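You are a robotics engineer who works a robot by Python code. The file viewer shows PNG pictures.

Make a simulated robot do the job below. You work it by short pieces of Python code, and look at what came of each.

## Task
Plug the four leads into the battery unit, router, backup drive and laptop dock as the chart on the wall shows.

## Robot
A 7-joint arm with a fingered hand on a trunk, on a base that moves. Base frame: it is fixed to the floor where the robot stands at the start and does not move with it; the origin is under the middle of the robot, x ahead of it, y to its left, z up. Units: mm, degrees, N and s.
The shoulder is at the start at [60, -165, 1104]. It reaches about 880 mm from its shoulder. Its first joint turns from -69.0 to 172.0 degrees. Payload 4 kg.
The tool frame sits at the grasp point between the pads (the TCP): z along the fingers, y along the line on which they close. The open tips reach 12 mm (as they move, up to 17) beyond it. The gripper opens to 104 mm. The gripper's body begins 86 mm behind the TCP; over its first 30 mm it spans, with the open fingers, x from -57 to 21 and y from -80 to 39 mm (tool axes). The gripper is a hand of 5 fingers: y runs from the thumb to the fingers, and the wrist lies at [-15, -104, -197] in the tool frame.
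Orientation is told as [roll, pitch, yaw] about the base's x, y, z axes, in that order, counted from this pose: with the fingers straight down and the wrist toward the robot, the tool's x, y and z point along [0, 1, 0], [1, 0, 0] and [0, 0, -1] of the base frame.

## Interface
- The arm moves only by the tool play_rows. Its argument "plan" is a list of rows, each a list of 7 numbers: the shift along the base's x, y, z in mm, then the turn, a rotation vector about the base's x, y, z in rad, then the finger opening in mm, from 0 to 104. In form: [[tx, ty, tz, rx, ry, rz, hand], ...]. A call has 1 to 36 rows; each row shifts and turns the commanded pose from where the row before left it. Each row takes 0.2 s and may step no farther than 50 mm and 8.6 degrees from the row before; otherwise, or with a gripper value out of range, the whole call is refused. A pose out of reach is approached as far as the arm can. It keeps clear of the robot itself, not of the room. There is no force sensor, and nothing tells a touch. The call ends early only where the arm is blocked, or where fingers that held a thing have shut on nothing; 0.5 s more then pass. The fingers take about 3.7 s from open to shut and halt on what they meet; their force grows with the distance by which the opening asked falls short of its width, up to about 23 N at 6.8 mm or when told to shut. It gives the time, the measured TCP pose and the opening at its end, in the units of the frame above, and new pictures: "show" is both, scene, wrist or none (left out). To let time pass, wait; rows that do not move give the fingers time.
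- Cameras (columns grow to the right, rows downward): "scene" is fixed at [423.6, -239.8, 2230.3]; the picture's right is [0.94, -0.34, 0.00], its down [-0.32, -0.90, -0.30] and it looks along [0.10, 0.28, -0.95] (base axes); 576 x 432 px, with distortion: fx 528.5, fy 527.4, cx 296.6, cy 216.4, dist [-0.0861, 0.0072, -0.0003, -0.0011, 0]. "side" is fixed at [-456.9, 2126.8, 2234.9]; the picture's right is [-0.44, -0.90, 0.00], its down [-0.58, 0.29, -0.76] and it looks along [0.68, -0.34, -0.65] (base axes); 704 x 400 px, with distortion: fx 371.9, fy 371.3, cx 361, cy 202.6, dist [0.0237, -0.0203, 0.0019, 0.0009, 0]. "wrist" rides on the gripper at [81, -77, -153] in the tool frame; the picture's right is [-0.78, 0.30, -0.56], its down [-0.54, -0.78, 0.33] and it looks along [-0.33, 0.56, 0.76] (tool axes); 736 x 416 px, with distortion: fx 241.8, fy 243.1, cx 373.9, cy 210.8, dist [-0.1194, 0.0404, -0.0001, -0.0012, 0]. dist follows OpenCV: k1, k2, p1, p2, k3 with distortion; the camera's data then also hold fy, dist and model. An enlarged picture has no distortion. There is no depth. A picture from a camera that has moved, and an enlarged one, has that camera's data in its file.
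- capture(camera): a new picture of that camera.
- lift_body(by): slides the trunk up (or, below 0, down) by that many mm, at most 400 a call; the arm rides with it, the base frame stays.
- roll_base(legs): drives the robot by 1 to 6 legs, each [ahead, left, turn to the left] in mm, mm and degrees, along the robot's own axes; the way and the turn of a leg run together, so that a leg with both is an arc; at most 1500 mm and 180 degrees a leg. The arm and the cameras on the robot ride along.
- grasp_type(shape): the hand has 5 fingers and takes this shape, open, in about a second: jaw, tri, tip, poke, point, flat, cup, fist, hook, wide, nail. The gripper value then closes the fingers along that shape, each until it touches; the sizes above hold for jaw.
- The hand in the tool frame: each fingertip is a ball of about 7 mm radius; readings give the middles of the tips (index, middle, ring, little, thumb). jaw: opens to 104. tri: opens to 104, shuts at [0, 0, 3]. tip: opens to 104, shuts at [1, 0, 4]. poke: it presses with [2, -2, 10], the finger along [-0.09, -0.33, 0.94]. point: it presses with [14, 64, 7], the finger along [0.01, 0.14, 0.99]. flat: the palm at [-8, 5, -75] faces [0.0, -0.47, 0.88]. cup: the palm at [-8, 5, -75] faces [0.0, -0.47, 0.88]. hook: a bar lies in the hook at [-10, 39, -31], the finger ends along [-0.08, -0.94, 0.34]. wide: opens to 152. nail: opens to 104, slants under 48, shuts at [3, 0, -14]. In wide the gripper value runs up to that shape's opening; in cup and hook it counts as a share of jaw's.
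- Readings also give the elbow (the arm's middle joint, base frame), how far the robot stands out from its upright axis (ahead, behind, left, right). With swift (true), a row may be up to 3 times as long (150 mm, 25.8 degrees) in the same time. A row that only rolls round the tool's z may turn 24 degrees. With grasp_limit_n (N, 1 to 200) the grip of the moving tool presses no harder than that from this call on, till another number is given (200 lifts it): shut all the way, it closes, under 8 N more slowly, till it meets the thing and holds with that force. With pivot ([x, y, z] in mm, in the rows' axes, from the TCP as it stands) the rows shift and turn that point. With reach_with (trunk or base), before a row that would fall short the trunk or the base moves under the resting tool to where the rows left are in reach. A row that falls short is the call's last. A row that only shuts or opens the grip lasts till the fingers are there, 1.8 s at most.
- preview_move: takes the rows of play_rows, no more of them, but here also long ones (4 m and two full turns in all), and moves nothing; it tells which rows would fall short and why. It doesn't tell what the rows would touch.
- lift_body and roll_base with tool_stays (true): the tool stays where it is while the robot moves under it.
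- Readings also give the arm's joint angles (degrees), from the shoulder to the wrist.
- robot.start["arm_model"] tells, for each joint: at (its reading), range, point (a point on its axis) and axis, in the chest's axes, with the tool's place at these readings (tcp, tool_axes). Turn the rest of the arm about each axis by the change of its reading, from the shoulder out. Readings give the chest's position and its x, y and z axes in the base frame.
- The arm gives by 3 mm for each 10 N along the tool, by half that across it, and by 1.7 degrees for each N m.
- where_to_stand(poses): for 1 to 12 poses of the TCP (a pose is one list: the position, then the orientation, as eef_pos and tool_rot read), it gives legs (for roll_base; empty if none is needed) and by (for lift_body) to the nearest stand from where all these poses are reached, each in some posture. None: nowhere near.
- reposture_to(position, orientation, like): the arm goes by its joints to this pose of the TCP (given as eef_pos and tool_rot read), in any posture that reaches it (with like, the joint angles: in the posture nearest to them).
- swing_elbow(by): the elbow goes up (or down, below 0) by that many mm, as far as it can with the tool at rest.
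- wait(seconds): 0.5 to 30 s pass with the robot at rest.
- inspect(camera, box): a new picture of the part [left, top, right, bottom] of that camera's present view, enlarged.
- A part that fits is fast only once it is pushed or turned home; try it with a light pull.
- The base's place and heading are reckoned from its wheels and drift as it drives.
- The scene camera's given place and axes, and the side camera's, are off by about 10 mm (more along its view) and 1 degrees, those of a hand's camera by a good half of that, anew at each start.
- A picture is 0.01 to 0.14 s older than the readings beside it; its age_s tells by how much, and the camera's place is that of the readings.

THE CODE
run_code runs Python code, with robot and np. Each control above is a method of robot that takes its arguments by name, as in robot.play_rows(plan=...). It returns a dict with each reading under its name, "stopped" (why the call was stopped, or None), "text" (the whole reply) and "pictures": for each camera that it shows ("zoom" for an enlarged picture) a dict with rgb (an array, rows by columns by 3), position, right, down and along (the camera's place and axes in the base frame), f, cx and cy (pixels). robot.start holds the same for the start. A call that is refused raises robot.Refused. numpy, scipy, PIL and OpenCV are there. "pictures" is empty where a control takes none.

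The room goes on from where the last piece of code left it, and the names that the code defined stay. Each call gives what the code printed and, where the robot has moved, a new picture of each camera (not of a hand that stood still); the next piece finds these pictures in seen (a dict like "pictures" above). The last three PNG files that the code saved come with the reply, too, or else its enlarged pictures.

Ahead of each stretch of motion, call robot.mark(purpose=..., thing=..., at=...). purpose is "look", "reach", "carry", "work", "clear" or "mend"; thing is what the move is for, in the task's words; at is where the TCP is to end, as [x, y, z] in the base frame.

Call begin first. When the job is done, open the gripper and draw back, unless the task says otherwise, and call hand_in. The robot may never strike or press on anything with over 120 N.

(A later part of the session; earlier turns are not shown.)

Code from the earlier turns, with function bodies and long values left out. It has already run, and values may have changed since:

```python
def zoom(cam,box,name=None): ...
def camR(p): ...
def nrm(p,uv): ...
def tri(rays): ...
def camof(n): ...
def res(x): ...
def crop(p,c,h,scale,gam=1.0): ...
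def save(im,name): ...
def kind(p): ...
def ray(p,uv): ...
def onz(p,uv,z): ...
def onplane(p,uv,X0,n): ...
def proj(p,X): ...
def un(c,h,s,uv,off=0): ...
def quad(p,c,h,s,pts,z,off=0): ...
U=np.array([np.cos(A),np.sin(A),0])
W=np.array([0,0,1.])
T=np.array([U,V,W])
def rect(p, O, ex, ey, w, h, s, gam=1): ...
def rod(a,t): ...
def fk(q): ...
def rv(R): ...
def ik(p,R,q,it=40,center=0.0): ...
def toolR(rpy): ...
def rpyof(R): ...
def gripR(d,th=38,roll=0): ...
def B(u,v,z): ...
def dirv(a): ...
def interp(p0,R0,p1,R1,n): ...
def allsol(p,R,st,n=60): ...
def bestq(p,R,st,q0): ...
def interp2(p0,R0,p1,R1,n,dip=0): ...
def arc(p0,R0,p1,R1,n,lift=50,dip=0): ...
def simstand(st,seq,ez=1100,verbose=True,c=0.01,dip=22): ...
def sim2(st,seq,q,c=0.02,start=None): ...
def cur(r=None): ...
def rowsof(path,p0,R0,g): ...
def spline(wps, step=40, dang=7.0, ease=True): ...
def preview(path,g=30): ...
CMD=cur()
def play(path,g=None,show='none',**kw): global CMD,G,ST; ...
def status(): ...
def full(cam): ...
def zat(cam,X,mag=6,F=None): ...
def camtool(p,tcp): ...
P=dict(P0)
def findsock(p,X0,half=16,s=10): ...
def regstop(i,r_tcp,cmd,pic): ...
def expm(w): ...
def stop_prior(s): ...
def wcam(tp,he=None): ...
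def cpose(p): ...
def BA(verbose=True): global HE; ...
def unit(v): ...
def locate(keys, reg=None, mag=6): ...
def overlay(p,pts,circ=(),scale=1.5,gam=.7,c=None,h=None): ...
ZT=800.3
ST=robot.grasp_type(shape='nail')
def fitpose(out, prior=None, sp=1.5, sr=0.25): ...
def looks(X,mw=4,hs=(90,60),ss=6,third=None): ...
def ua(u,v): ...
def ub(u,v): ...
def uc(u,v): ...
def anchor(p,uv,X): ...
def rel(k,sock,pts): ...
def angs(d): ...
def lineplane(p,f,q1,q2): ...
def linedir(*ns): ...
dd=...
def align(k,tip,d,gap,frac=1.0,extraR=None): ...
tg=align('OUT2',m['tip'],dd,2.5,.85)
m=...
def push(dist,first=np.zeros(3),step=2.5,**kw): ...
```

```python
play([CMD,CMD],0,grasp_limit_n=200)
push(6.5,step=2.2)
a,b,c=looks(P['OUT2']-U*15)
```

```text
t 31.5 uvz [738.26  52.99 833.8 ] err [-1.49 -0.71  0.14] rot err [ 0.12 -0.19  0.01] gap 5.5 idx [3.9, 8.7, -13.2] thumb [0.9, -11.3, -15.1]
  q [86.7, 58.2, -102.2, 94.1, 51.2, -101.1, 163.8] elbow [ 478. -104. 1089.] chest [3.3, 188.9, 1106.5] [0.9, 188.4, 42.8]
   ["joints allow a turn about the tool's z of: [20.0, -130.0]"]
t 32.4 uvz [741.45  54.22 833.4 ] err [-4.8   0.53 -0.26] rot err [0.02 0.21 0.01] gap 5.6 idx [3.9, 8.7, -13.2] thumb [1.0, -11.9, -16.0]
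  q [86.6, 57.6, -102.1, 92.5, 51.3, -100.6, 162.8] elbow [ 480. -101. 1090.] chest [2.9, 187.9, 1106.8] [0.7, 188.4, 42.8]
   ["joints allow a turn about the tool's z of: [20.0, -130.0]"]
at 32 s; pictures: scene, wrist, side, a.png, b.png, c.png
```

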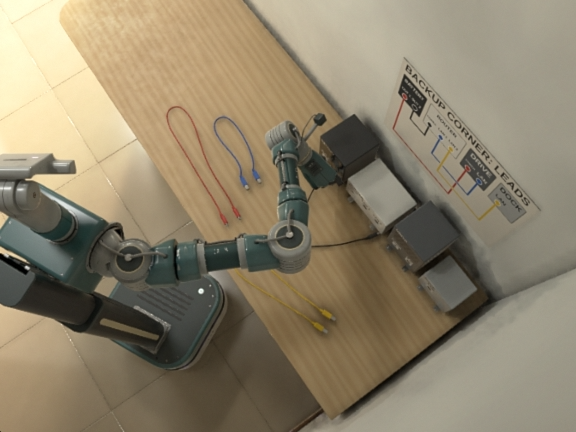

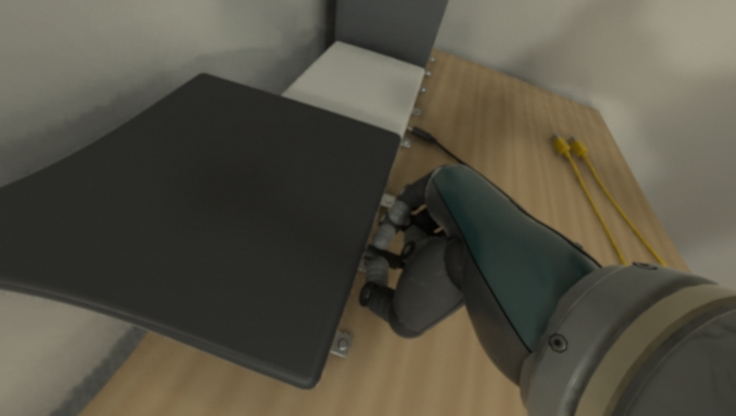

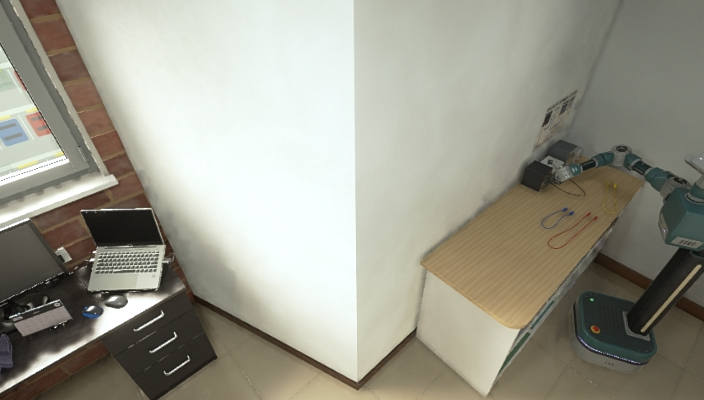

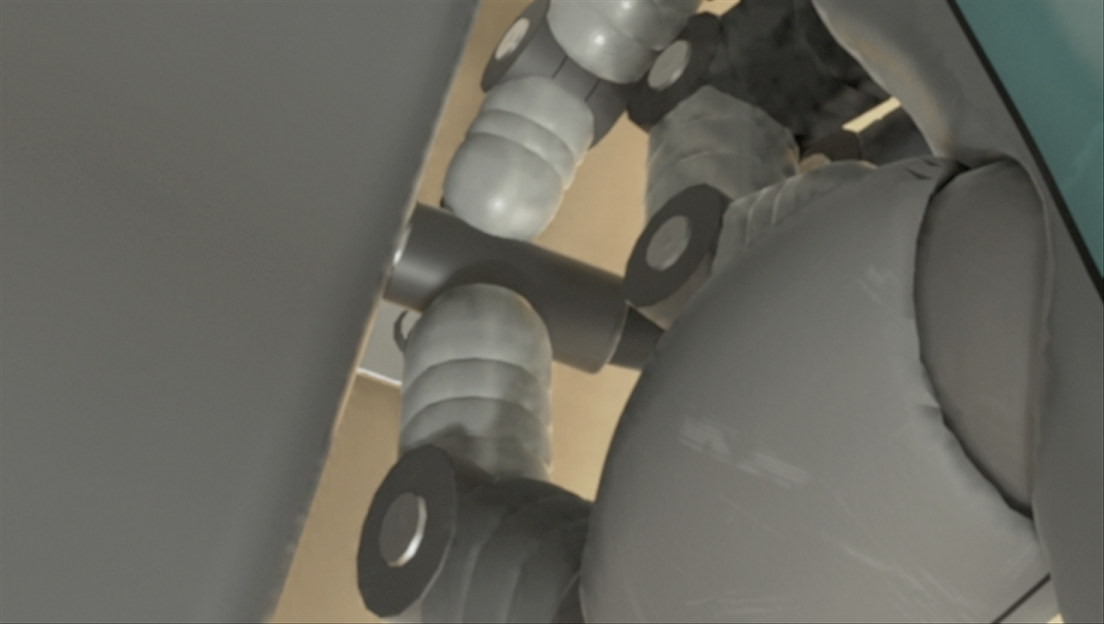

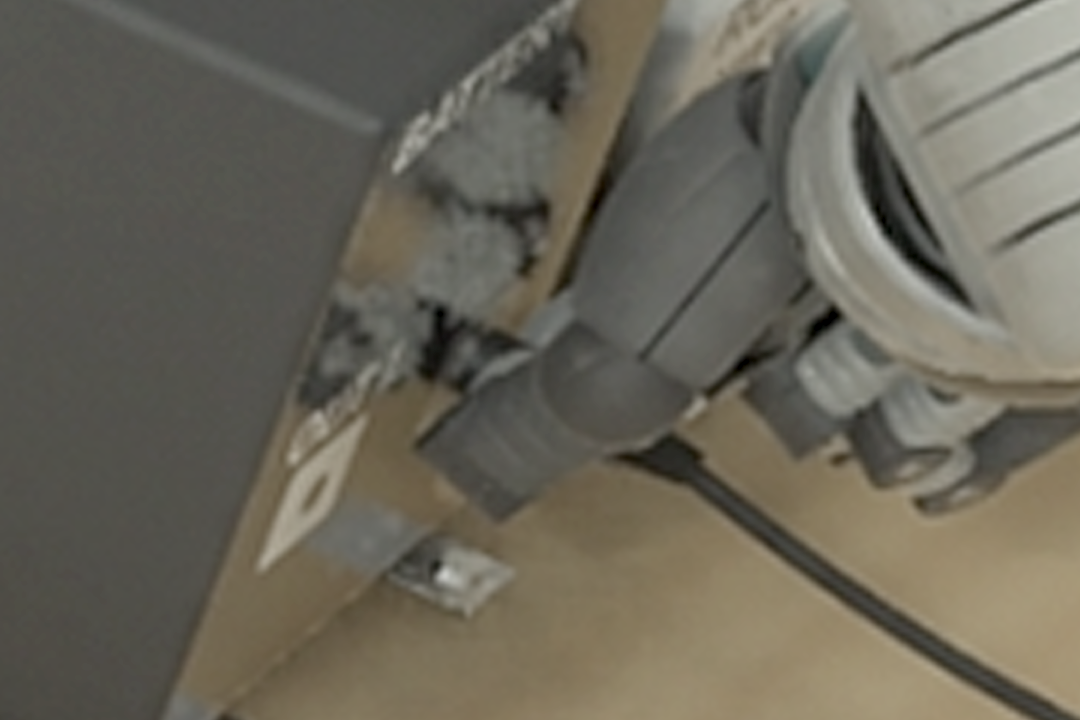

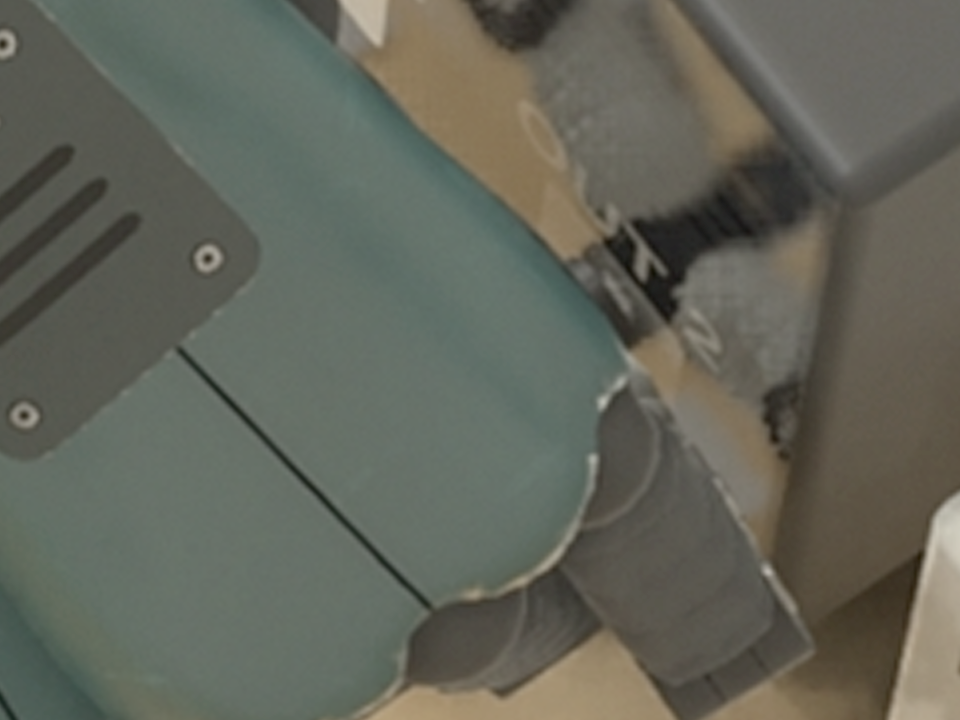

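```python
push(2,step=1)
a,b,c=looks(P['OUT2']-U*15)
```

```text
t 33.0 uvz [742.16  52.76 833.2 ] err [-6.09 -0.94 -0.46] rot err [0.03 0.31 0.  ] gap 5.6 idx [3.9, 8.7, -13.2] thumb [1.0, -11.9, -16.0]
  q [86.6, 57.6, -102.1, 92.3, 51.3, -100.4, 162.6] elbow [ 482. -104. 1092.] chest [2.5, 187.9, 1106.8] [0.8, 188.4, 42.8]
   ["joints allow a turn about the tool's z of: [20.0, -130.0]"]
at 33 s; pictures: scene, wrist, side, a.png, b.png, c.png
```

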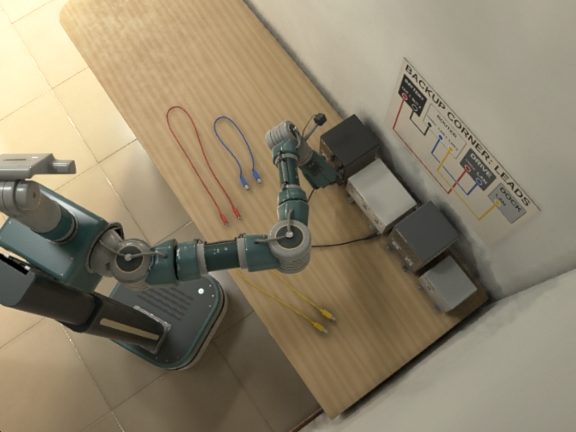

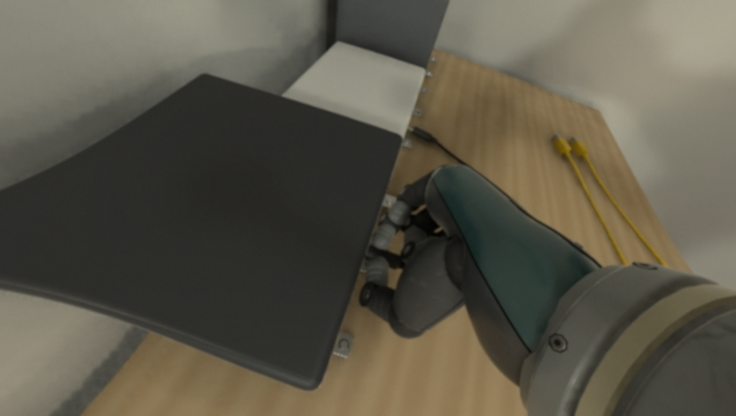

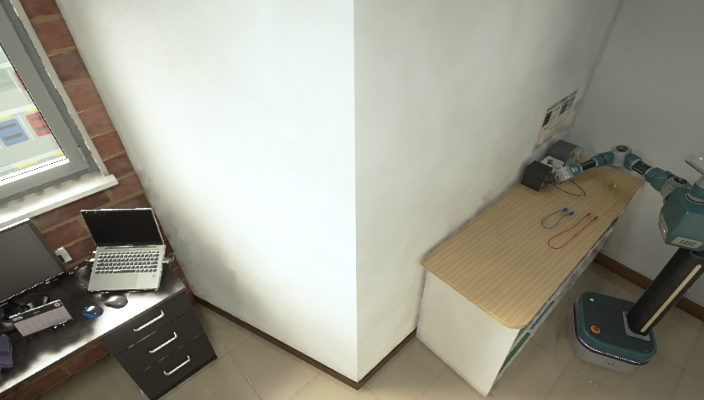

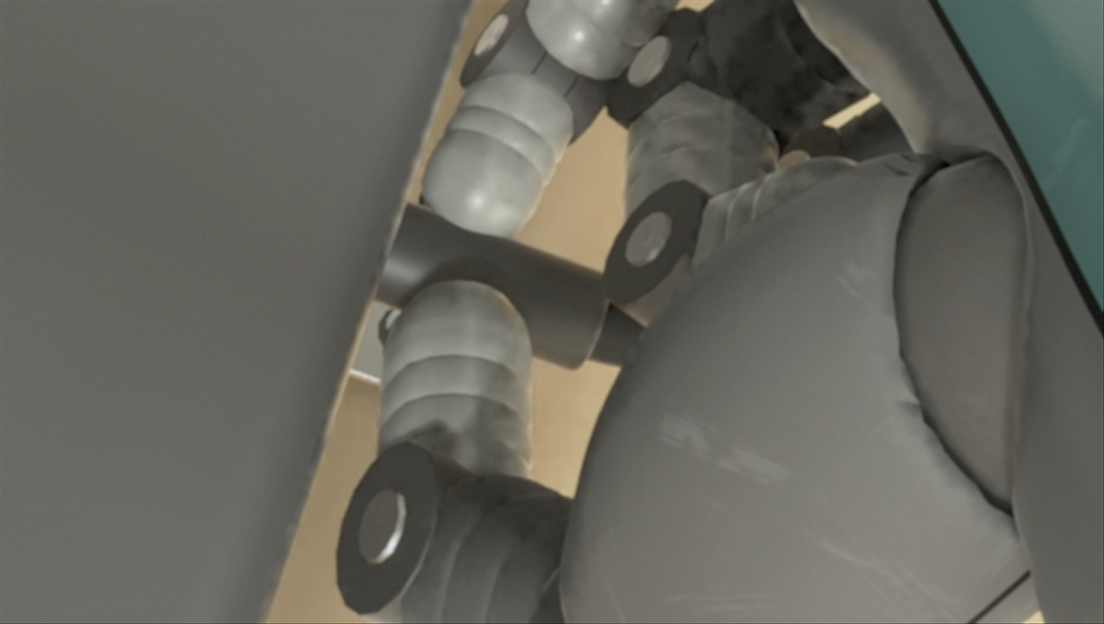

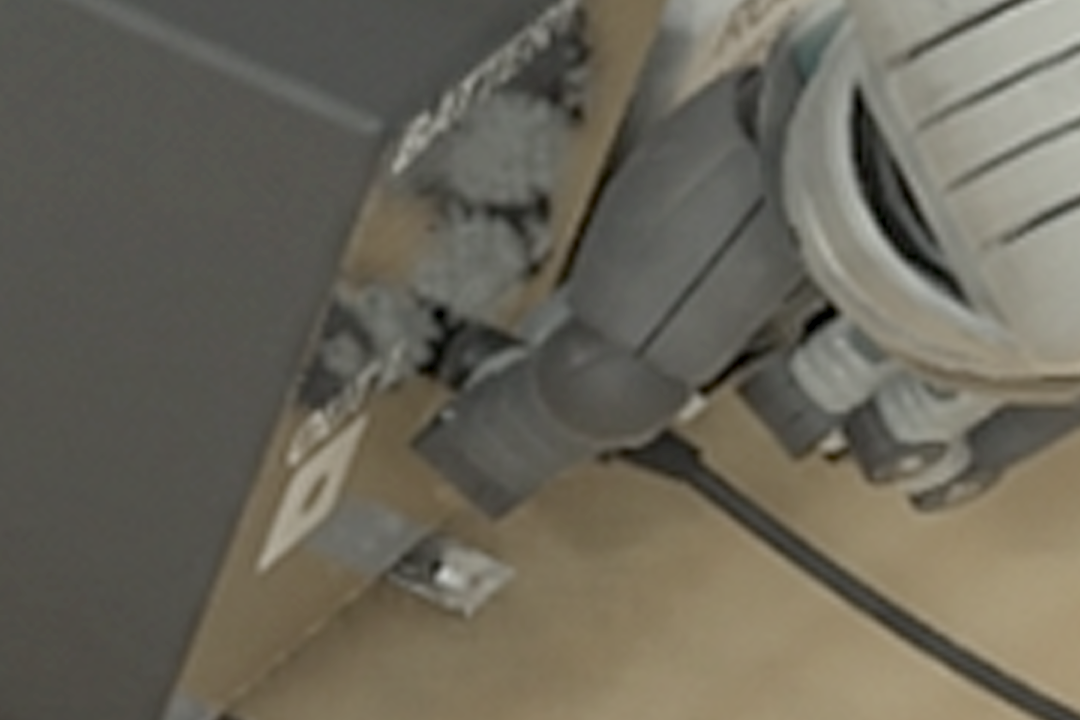

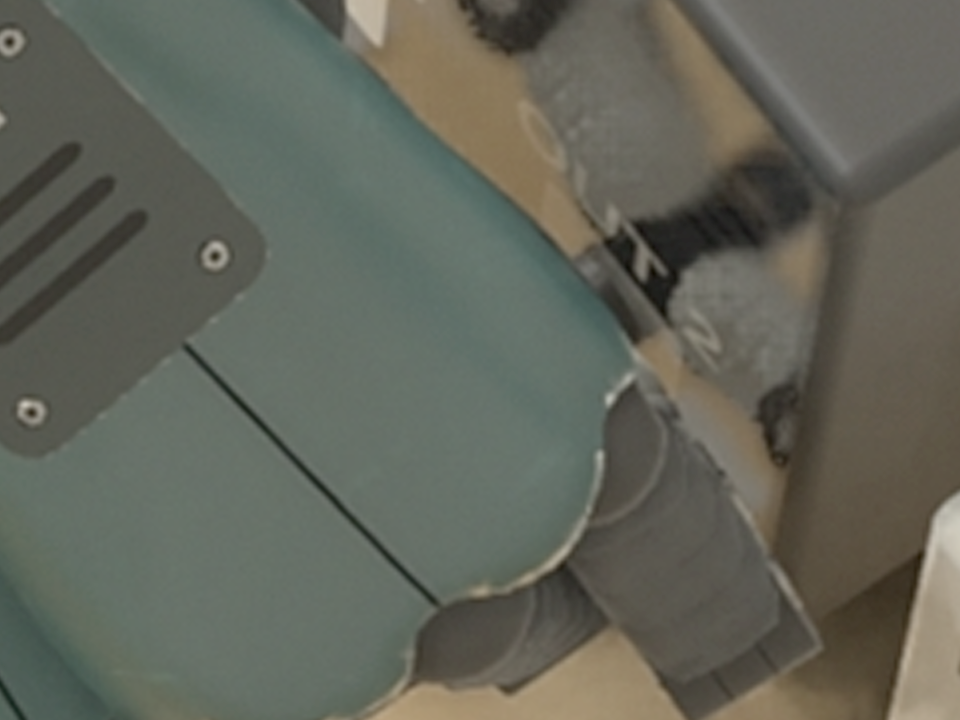

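```python
p0,R0=CMD
play([(p0+U*1.5,R0),(p0+U*1.5,R0),(p0-U*2,R0),(p0-U*4.5,R0)],0)
b0=zat('side',P['OUT2']-U*15)
p0,R0=CMD
play([(p0,R0),(p0,R0),(p0-U*2,R0),(p0-U*4,R0)],0,grasp_limit_n=4)
a,b,c=looks(P['OUT2']-U*15)
save(np.hstack([crop(x,(352,203),(45,35),6,.7) for x in (b0,b)]),'b.png')
```

```text
t 34.1 uvz [742.13  52.66 833.3 ] err [-1.62 -1.03 -0.36] rot err [0.12 0.21 0.01] gap 5.4 idx [3.9, 8.7, -13.2] thumb [1.9, -12.1, -14.9]
  q [86.5, 57.8, -101.8, 92.9, 51.1, -100.7, 162.8] elbow [ 478. -101. 1091.] chest [3.9, 189.3, 1107.5] [1.0, 188.4, 42.8]
   ["joints allow a turn about the tool's z of: [20.0, -130.0]"]
t 35.3 uvz [741.63  52.71 835.3 ] err [ 1.87 -0.98  1.64] rot err [ 0.12 -0.09 -0.09] gap 5.2 idx [3.9, 8.7, -13.2] thumb [4.4, -13.1, -13.8]
  q [86.5, 58.2, -101.7, 93.8, 51.1, -101.2, 163.2] elbow [ 479. -104. 1091.] chest [4.9, 188.2, 1105.5] [1.0, 188.4, 42.8]
   ["joints allow a turn about the tool's z of: [20.0, -130.0]"]
at 35 s; pictures: scene, wrist, side, a.png, c.png, b.png
```

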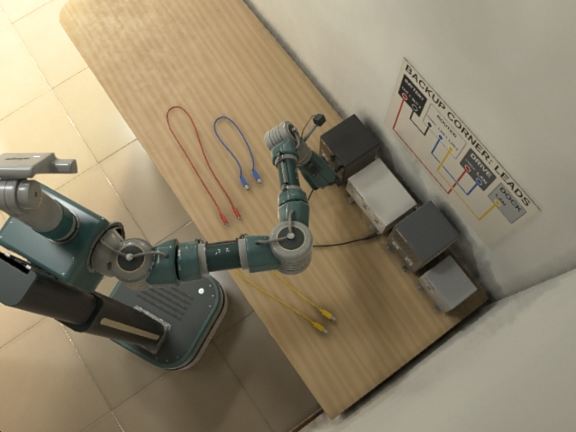

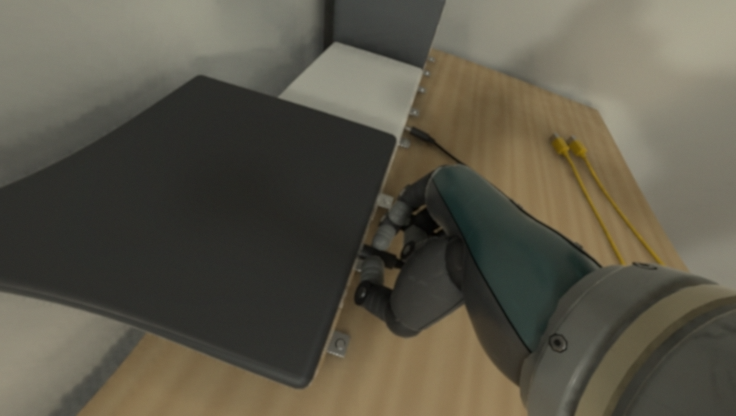

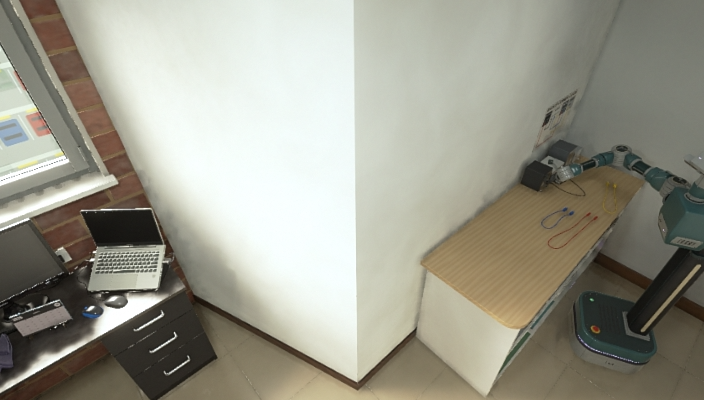

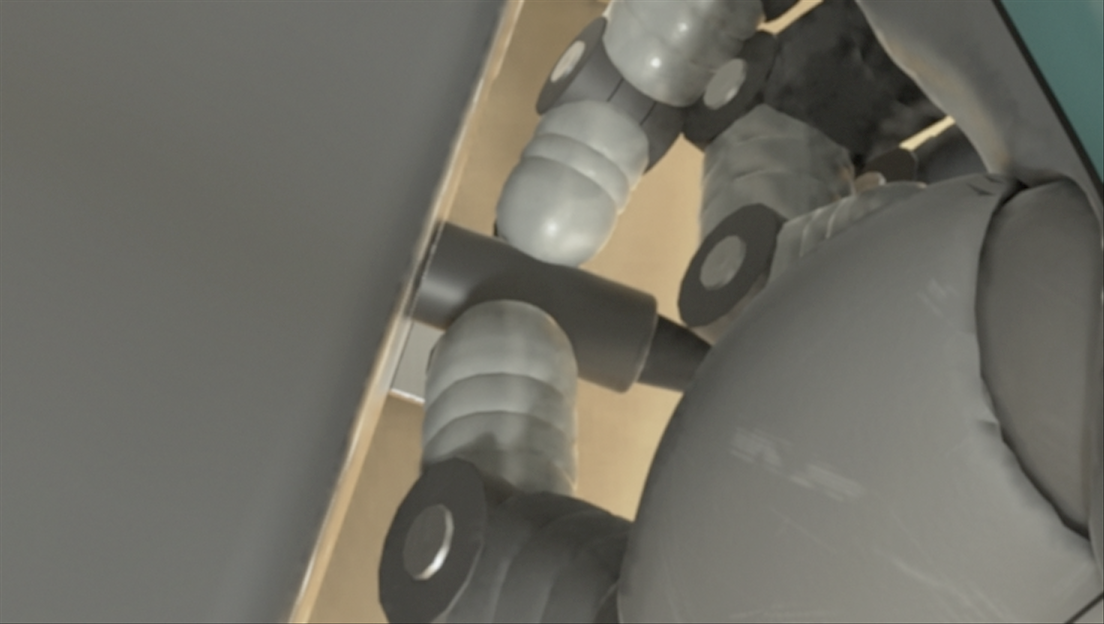

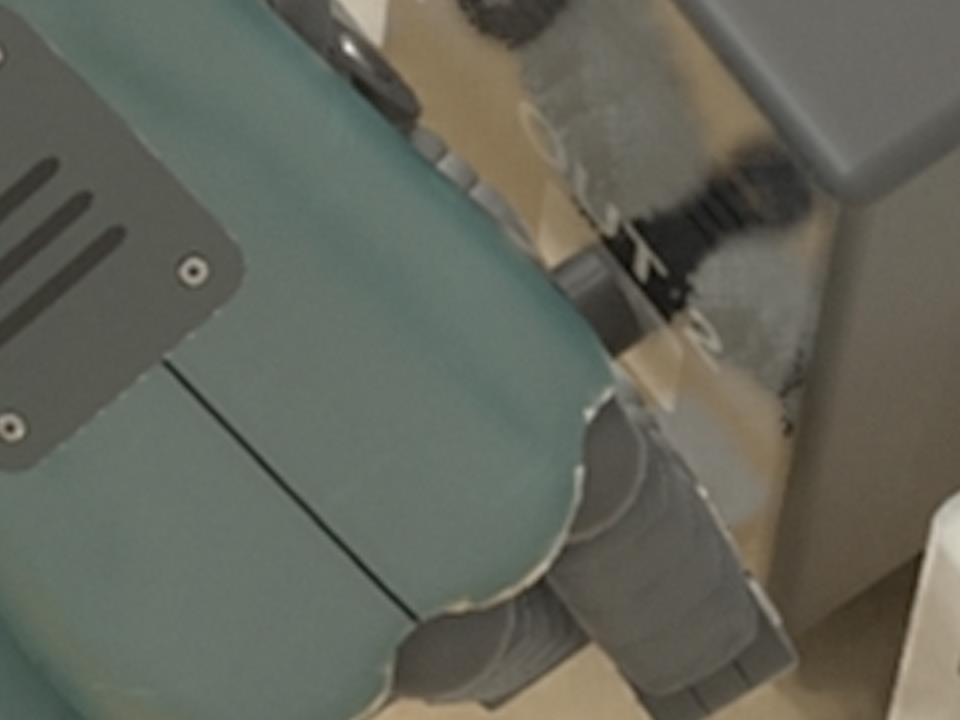

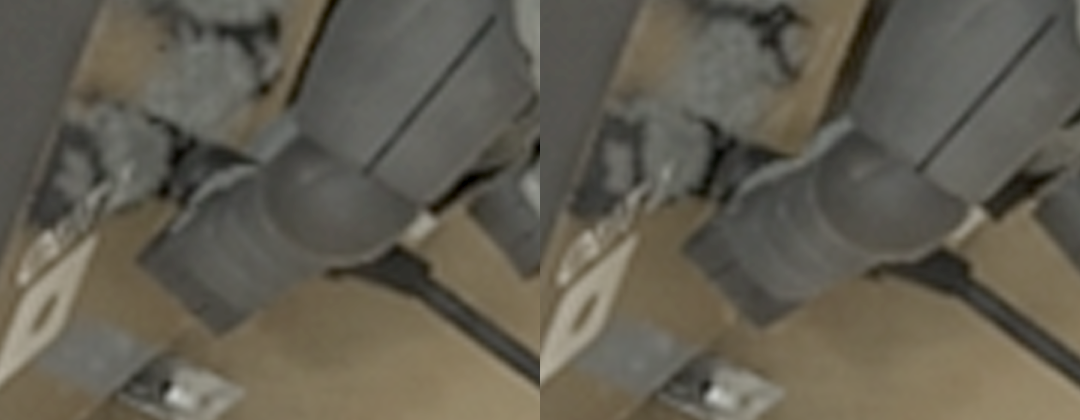

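```python
X=onz(seen['scene'],(382,235),ZT+5.5);print(T@X)
a,b,c=looks(X,6)
```

```text
[ 748.82 -165.24  805.8 ]
at 35 s; pictures: a.png, b.png, c.png
```

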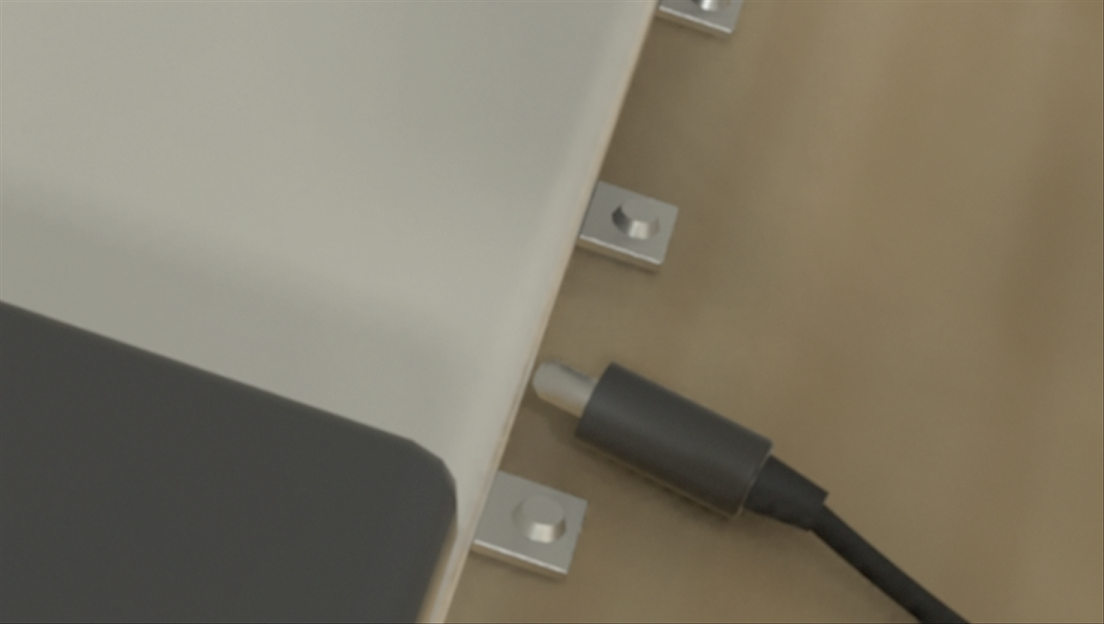

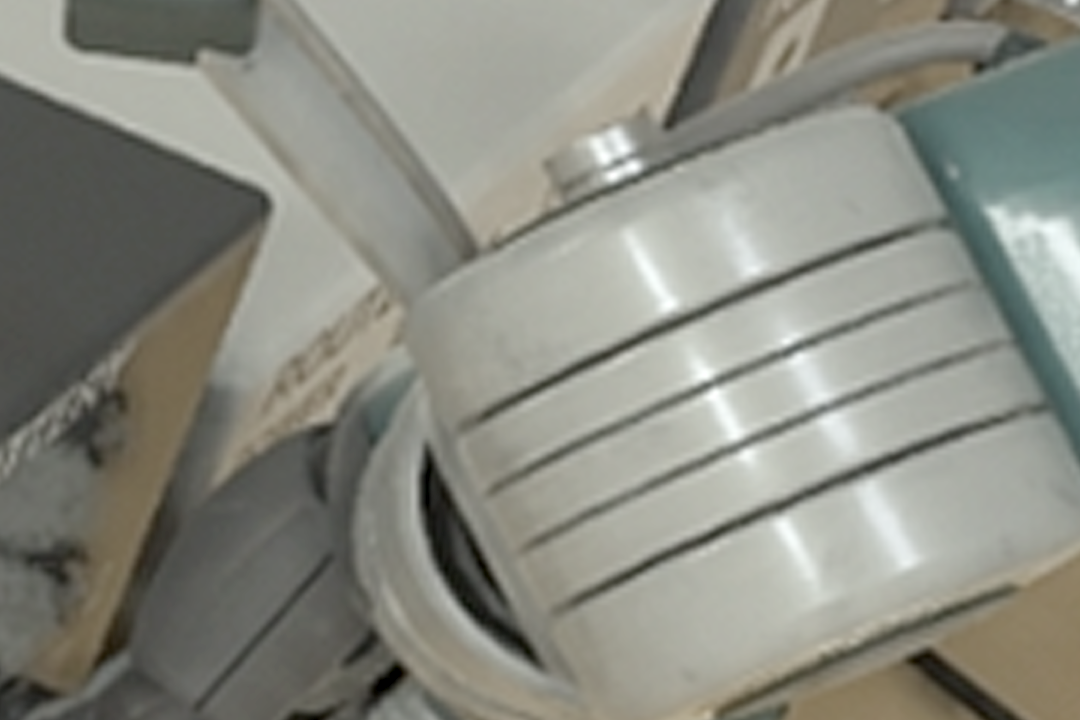

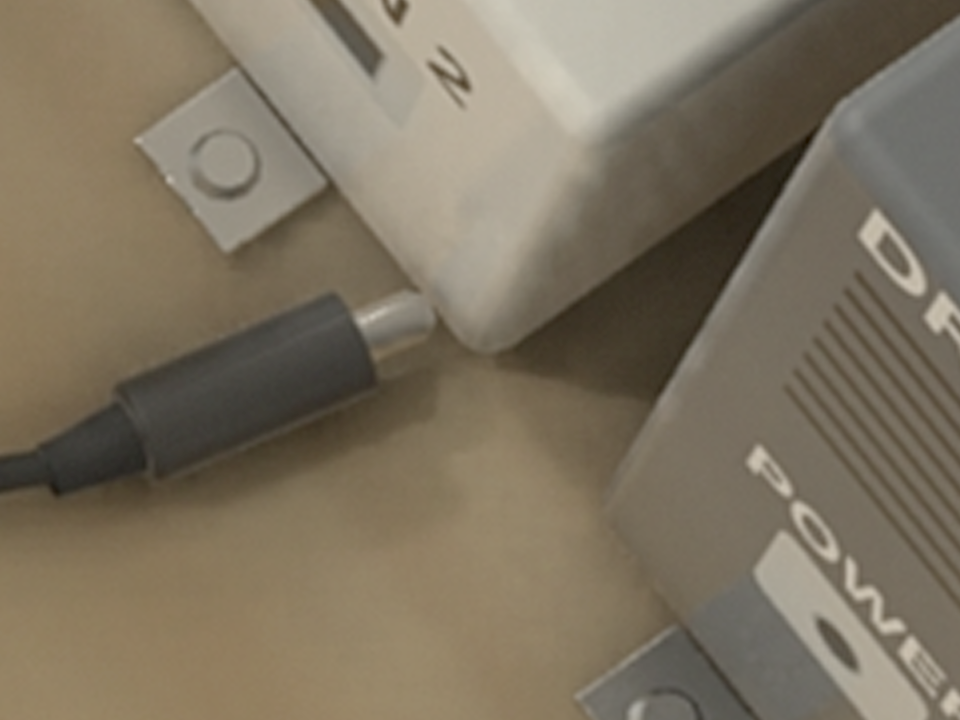

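```python
m=rel('rs2',dict(a=(543,512),c=(228,160)),dict(tip=dict(a=(533,373),c=(437,312)),front=dict(a=(594,398),c=(356,338)),rear=dict(a=(753,477),c=(137,432)),end=dict(a=(819,511),c=(48,469))))
for k in m: print(k,T@m[k])
print(angs(m['front']-m['end']))
p=zoom('side',[520,160,620,216],'a.png')
for uv in [(310,250),(330,247),(350,243)]: print(T@onz(seen['scene'],uv,803))
```

```text
anchor a [ 1.06  0.3  -0.41]
anchor c [-0.03  0.03 -0.  ]
tip [  7.55 -26.66   1.52] res [0.08 0.33]
front [ -1.88 -24.     2.77] res [0.02 0.06]
rear [-26.97 -18.56   2.71] res [0.08 0.3 ]
end [-37.25 -16.2    2.61] res [0.05 0.19]
tip [ 749.68 -156.48  803.43]
front [ 740.25 -153.82  804.68]
rear [ 715.16 -148.38  804.62]
end [ 704.88 -146.02  804.53]
[-12.44   0.24]
[560.18 -81.33 803.  ]
[ 610.41 -107.02  803.  ]
[ 662.6  -130.54  803.  ]
at 35 s; pictures: a.png
```

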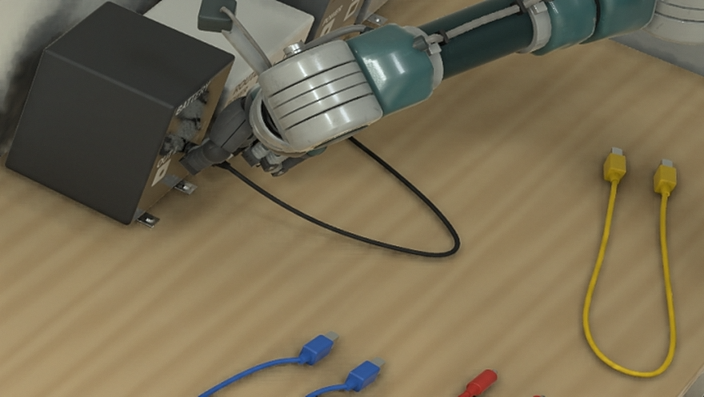

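```python
def mk(purpose,thing,at): robot.mark(purpose=purpose,thing=thing,at=[float(x) for x in at])
d=unit((m['front']-m['end'])*[1,1,0]);gp=m['front']-18*d;gp[2]=ZT+7.8
NP=np.array([3.0,-0.8,-14.8])
Rg=gripR(rod(W,np.radians(-3))@d,28,-1.5);pg=(gp-Rg@NP,Rg)
p0,R0=CMD
up=(p0+W*28-U*12,R0)
path=spline([CMD,(p0+W*12-U*3,R0),up,((p0+pg[0])/2+W*50-U*22,Rg),(pg[0]+W*25-U*4,Rg),(pg[0]+W*8,Rg)],28)+[(pg[0]+W*3,Rg),pg]
preview(path,22)
mk('clear','black lead',up[0])
play([CMD],22)
mk('reach','black lead',pg[0])
play(path,22)
a,b,c=looks(gp)
print((np.array(ST['fingertips'])@CMD[1].T+CMD[0])@T.T)
```

```text
every row is in reach
t 36.8 uvz [739.41  52.64 833.5 ] err [-0.34 -1.05 -0.16] rot err [ 0.12 -0.09 -0.09] gap 22.7 idx [3.1, 18.1, -14.4] thumb [1.4, -19.3, -14.8]
  q [86.4, 58.3, -101.7, 93.8, 51.1, -101.2, 163.3] elbow [ 479. -104. 1091.] chest [4.4, 188.1, 1105.5] [0.8, 188.4, 42.8]
   ["joints allow a turn about the tool's z of: [20.0, -130.0]"]
t 39.7 uvz [ 724.47 -151.68  794.8 ] err [-2.03  0.54  1.15] rot err [-0.19  0.05 -0.06] gap 22.7 idx [3.1, 18.1, -14.4] thumb [2.7, -18.6, -14.7]
  q [80.6, 76.7, -103.3, 89.8, 46.1, -90.8, 163.0] elbow [ 410. -192. 1085.] chest [3.1, 187.3, 1105.1] [0.9, 188.4, 42.8]
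   ["joints allow a turn about the tool's z of: [20.0, -360.0]"]
[[ 717.91 -168.23  808.29]
 [ 699.13 -139.61  830.5 ]
 [ 682.39 -131.66  830.68]
 [ 669.48 -126.12  830.82]
 [ 727.2  -132.74  807.4 ]]
at 40 s; pictures: scene, wrist, side, a.png, b.png, c.png
```

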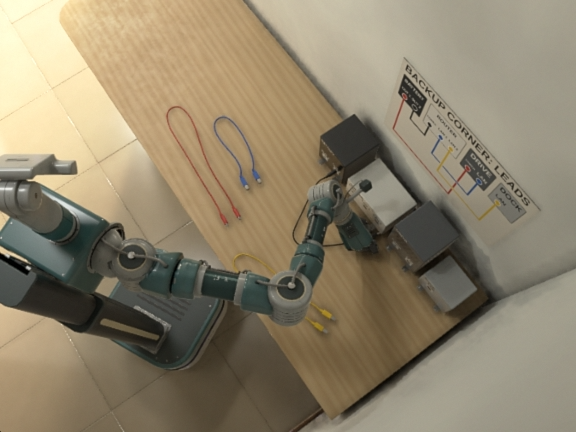

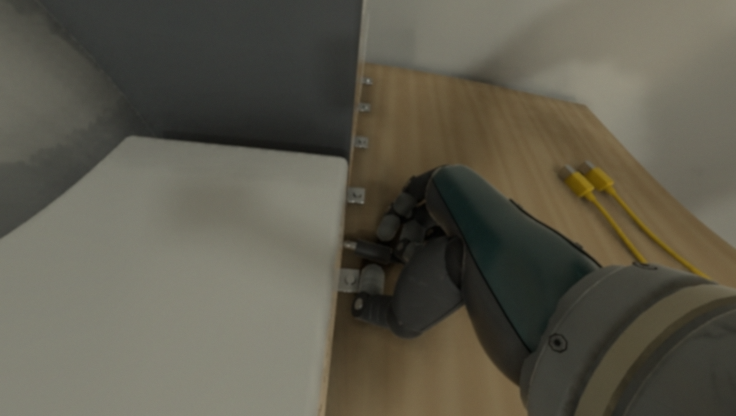

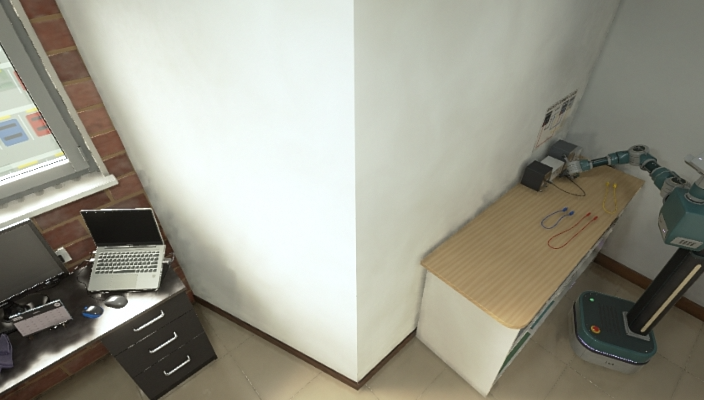

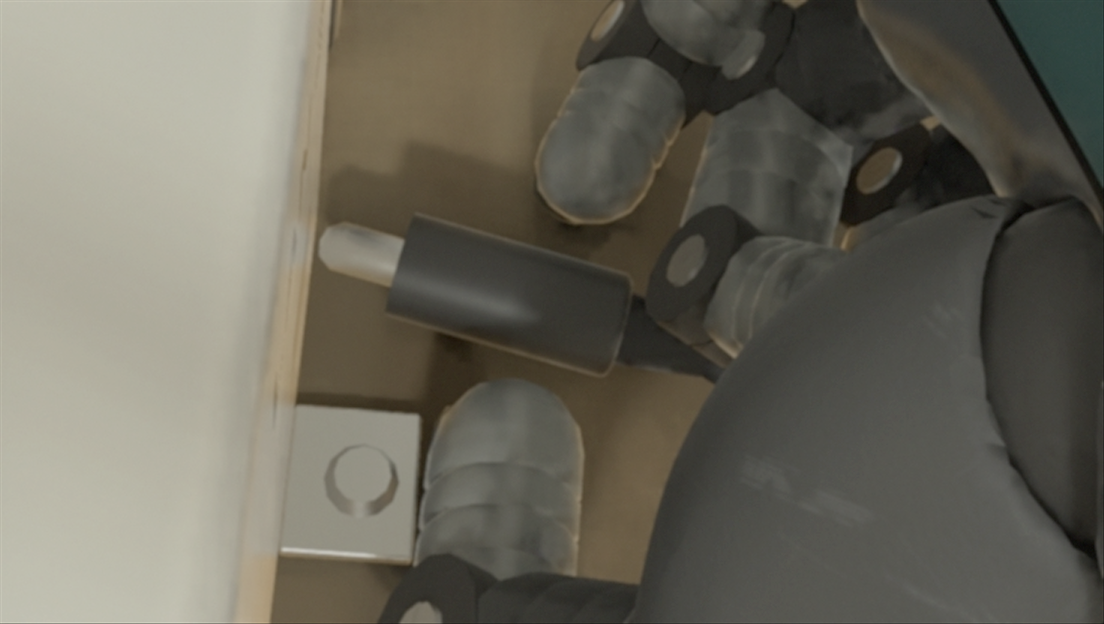

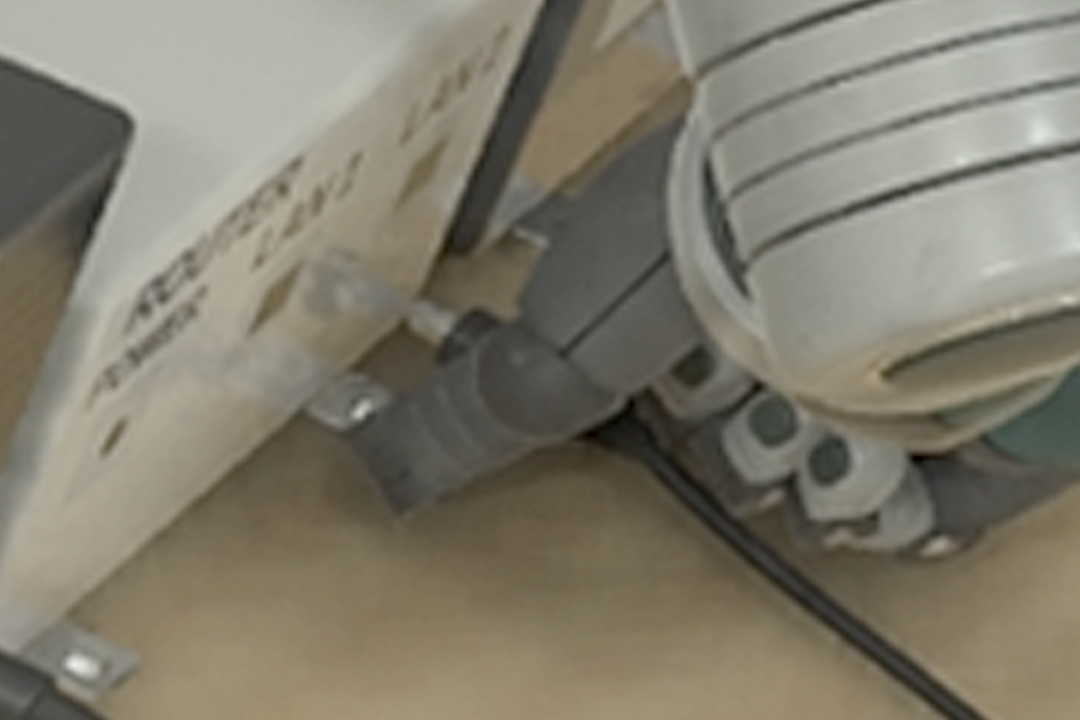

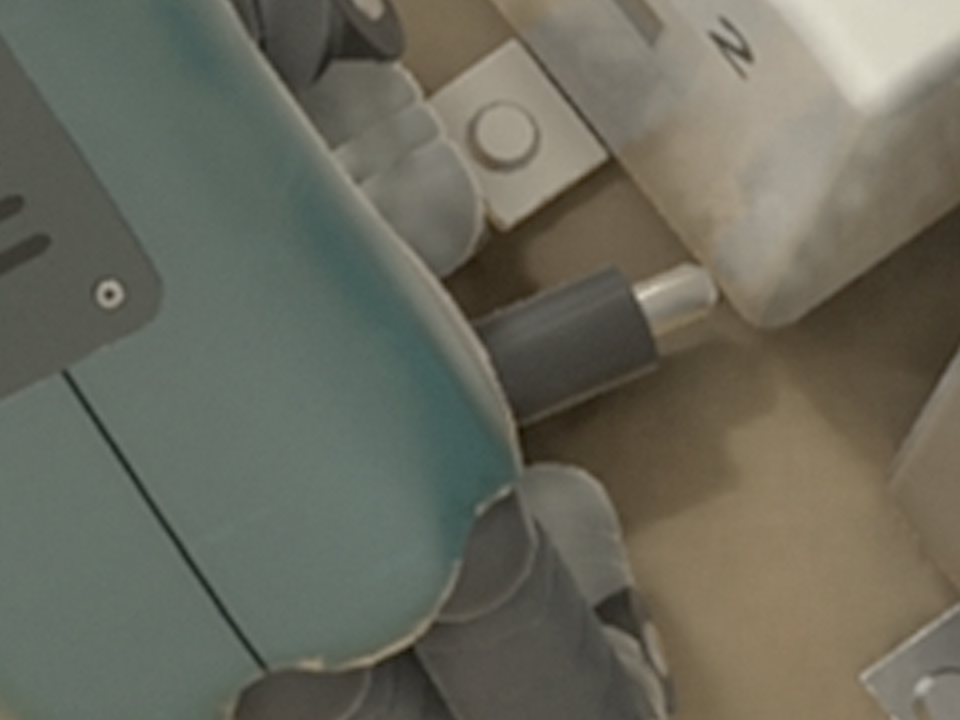

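```python
Rold=gripR(dirv(-4),28,0);TIPb=np.array([3.5,-2.2,-14.5])+Rold.T@B(25.4,-2.3,-2.1)
pp=(CMD[0]-W*.5,CMD[1])
play([pp,pp,pp],[22,0,0],grasp_limit_n=5)
Rt=gripR(dirv(-0.5),26.5,0);tgt=(P['RP']-U*11-Rt@TIPb,Rt)
mk('carry','black lead',tgt[0])
p0,R0=CMD
if 4<ST['finger_gap']<12:
    lift=[(p0,R0),(p0,R0)]+[(p0+W*z-U*x,R0) for z,x in ((4,2),(12,5),(20,8))]
    path=lift+spline([lift[-1],((p0+tgt[0])/2+W*28-U*12,Rt),tgt],20,5)
    play(path,0,grasp_limit_n=200)
    a,b,c=looks(P['RP']-U*20)
```

```text
t 41.6 uvz [ 725.01 -152.68  793.8 ] err [-1.5  -0.46  0.65] rot err [-0.29  0.08 -0.06] gap 6.8 idx [3.0, 9.0, -12.8] thumb [2.5, -12.9, -15.9]
  q [84.6, 76.6, -108.0, 89.9, 47.1, -90.2, 163.5] elbow [ 413. -189. 1088.] chest [3.6, 187.1, 1102.9] [0.9, 188.4, 42.8]
   ["joints allow a turn about the tool's z of: [20.0, -360.0]"]
t 44.8 uvz [714.44 -26.42 833.8 ] err [-1.83 -1.93  1.05] rot err [-0.1 -0.2 -0.1] gap 5.7 idx [4.0, 9.0, -12.8] thumb [3.3, -12.4, -16.1]
  q [88.2, 71.8, -104.8, 103.3, 46.8, -97.2, 161.3] elbow [ 434. -171. 1099.] chest [4.7, 188.0, 1104.3] [0.9, 188.4, 42.8]
   ["joints allow a turn about the tool's z of: [20.0, -120.0]"]
at 45 s; pictures: scene, wrist, side, a.png, b.png, c.png
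```

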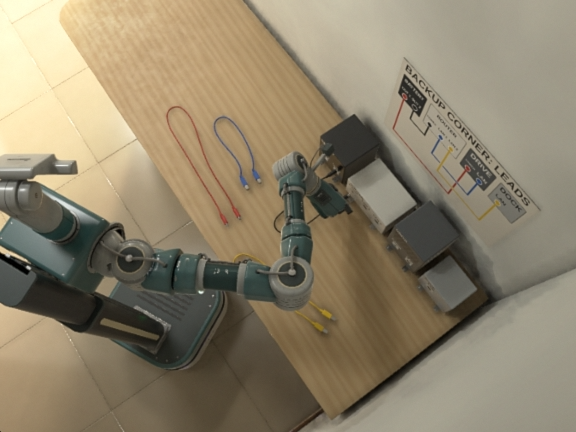

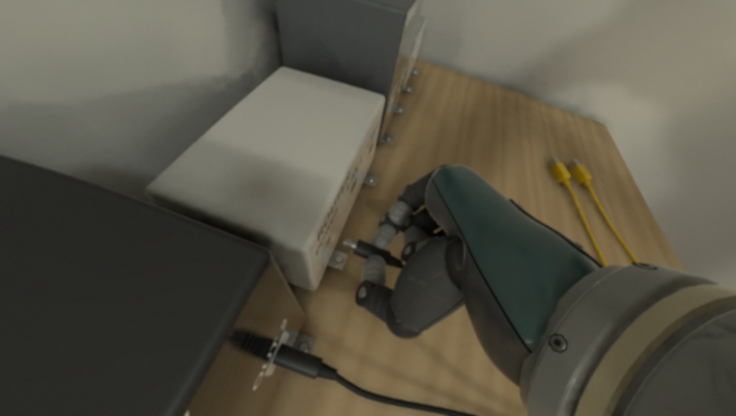

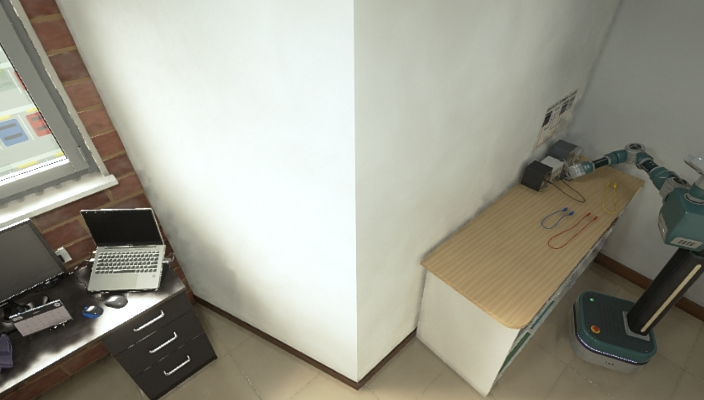

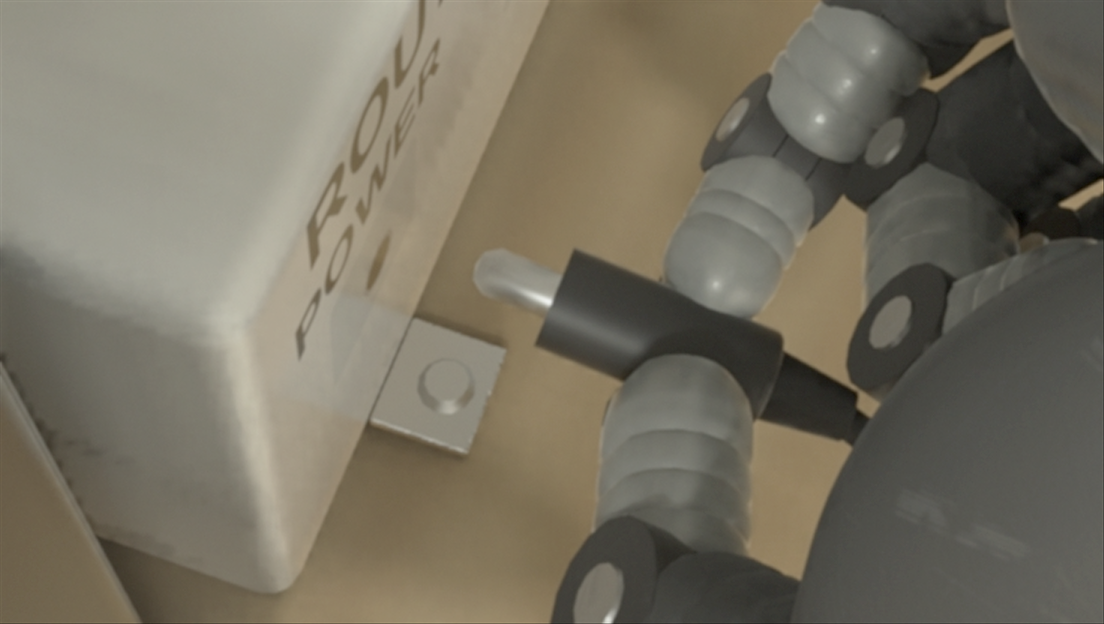

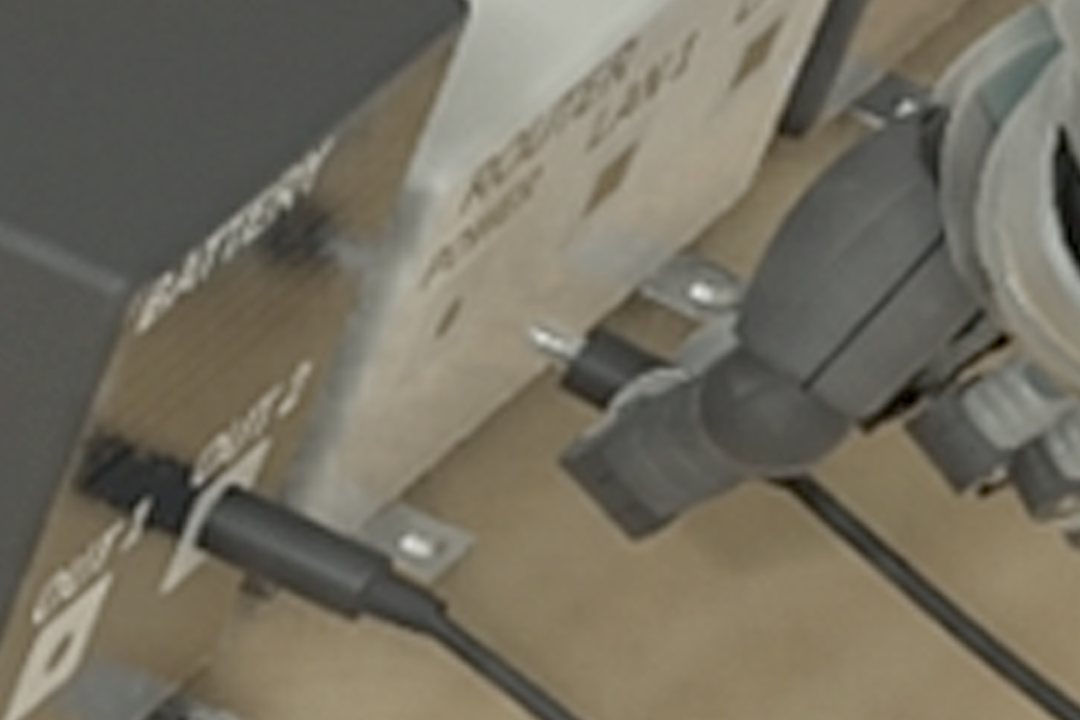

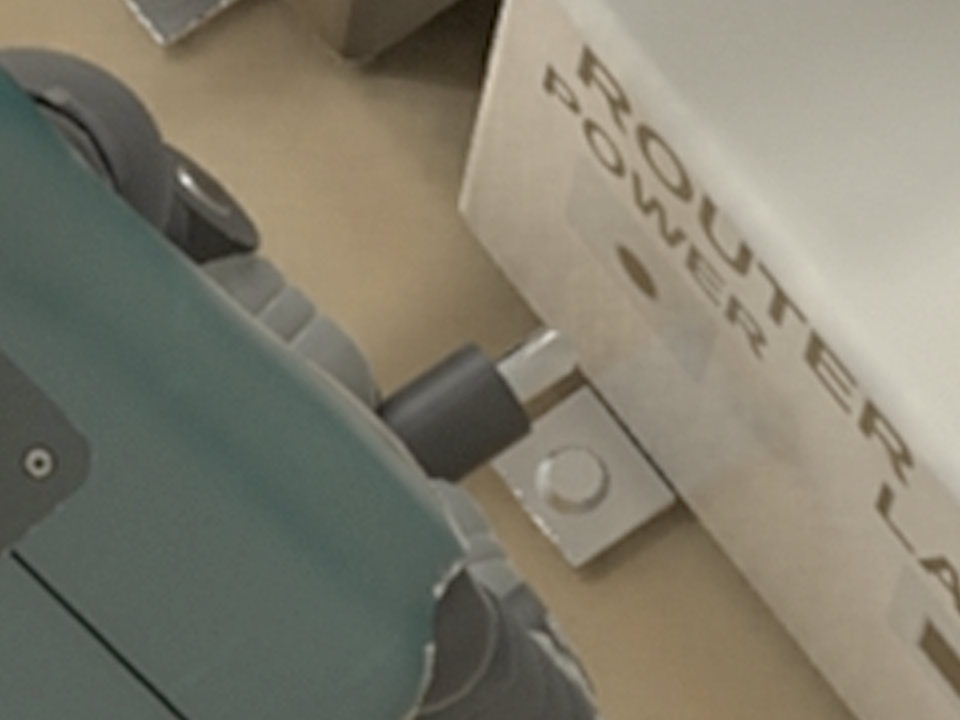

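```python
m=rel('RP',dict(a=(378,263),b=(449,318),c=(637,272)),dict(tip=dict(a=(474,267),b=(530,332),c=(574,339)),front=dict(a=(555.5,297),b=(583,358),c=(502,385)),end=dict(a=(850,417),b=(789,478))))
print(angs(m['tip']-m['front']),angs(m['tip']-m['end']))
dd=linedir(lineplane(a,ua,(474,267),(850,417)),lineplane(c,uc,(473,342),(385,403)),lineplane(c,uc,(531,428),(455,481)));print(angs(dd))
```

```text
anchor a [-1.17 -1.92  0.62]
anchor b [ 0.22  0.08 -0.04]
anchor c [0.   0.12 0.03]
tip [-10.53  -2.52   1.92] res [0.03 0.86 0.01]
front [-20.25  -2.19   2.2 ] res [0.08 0.35 0.35]
end [-56.31  -2.13  -2.37] res [0.04 1.05]
[-1.96 -1.69] [-0.49  5.34]
[-0.95  4.23]
at 45 s; pictures: none, as the robot has not moved
```

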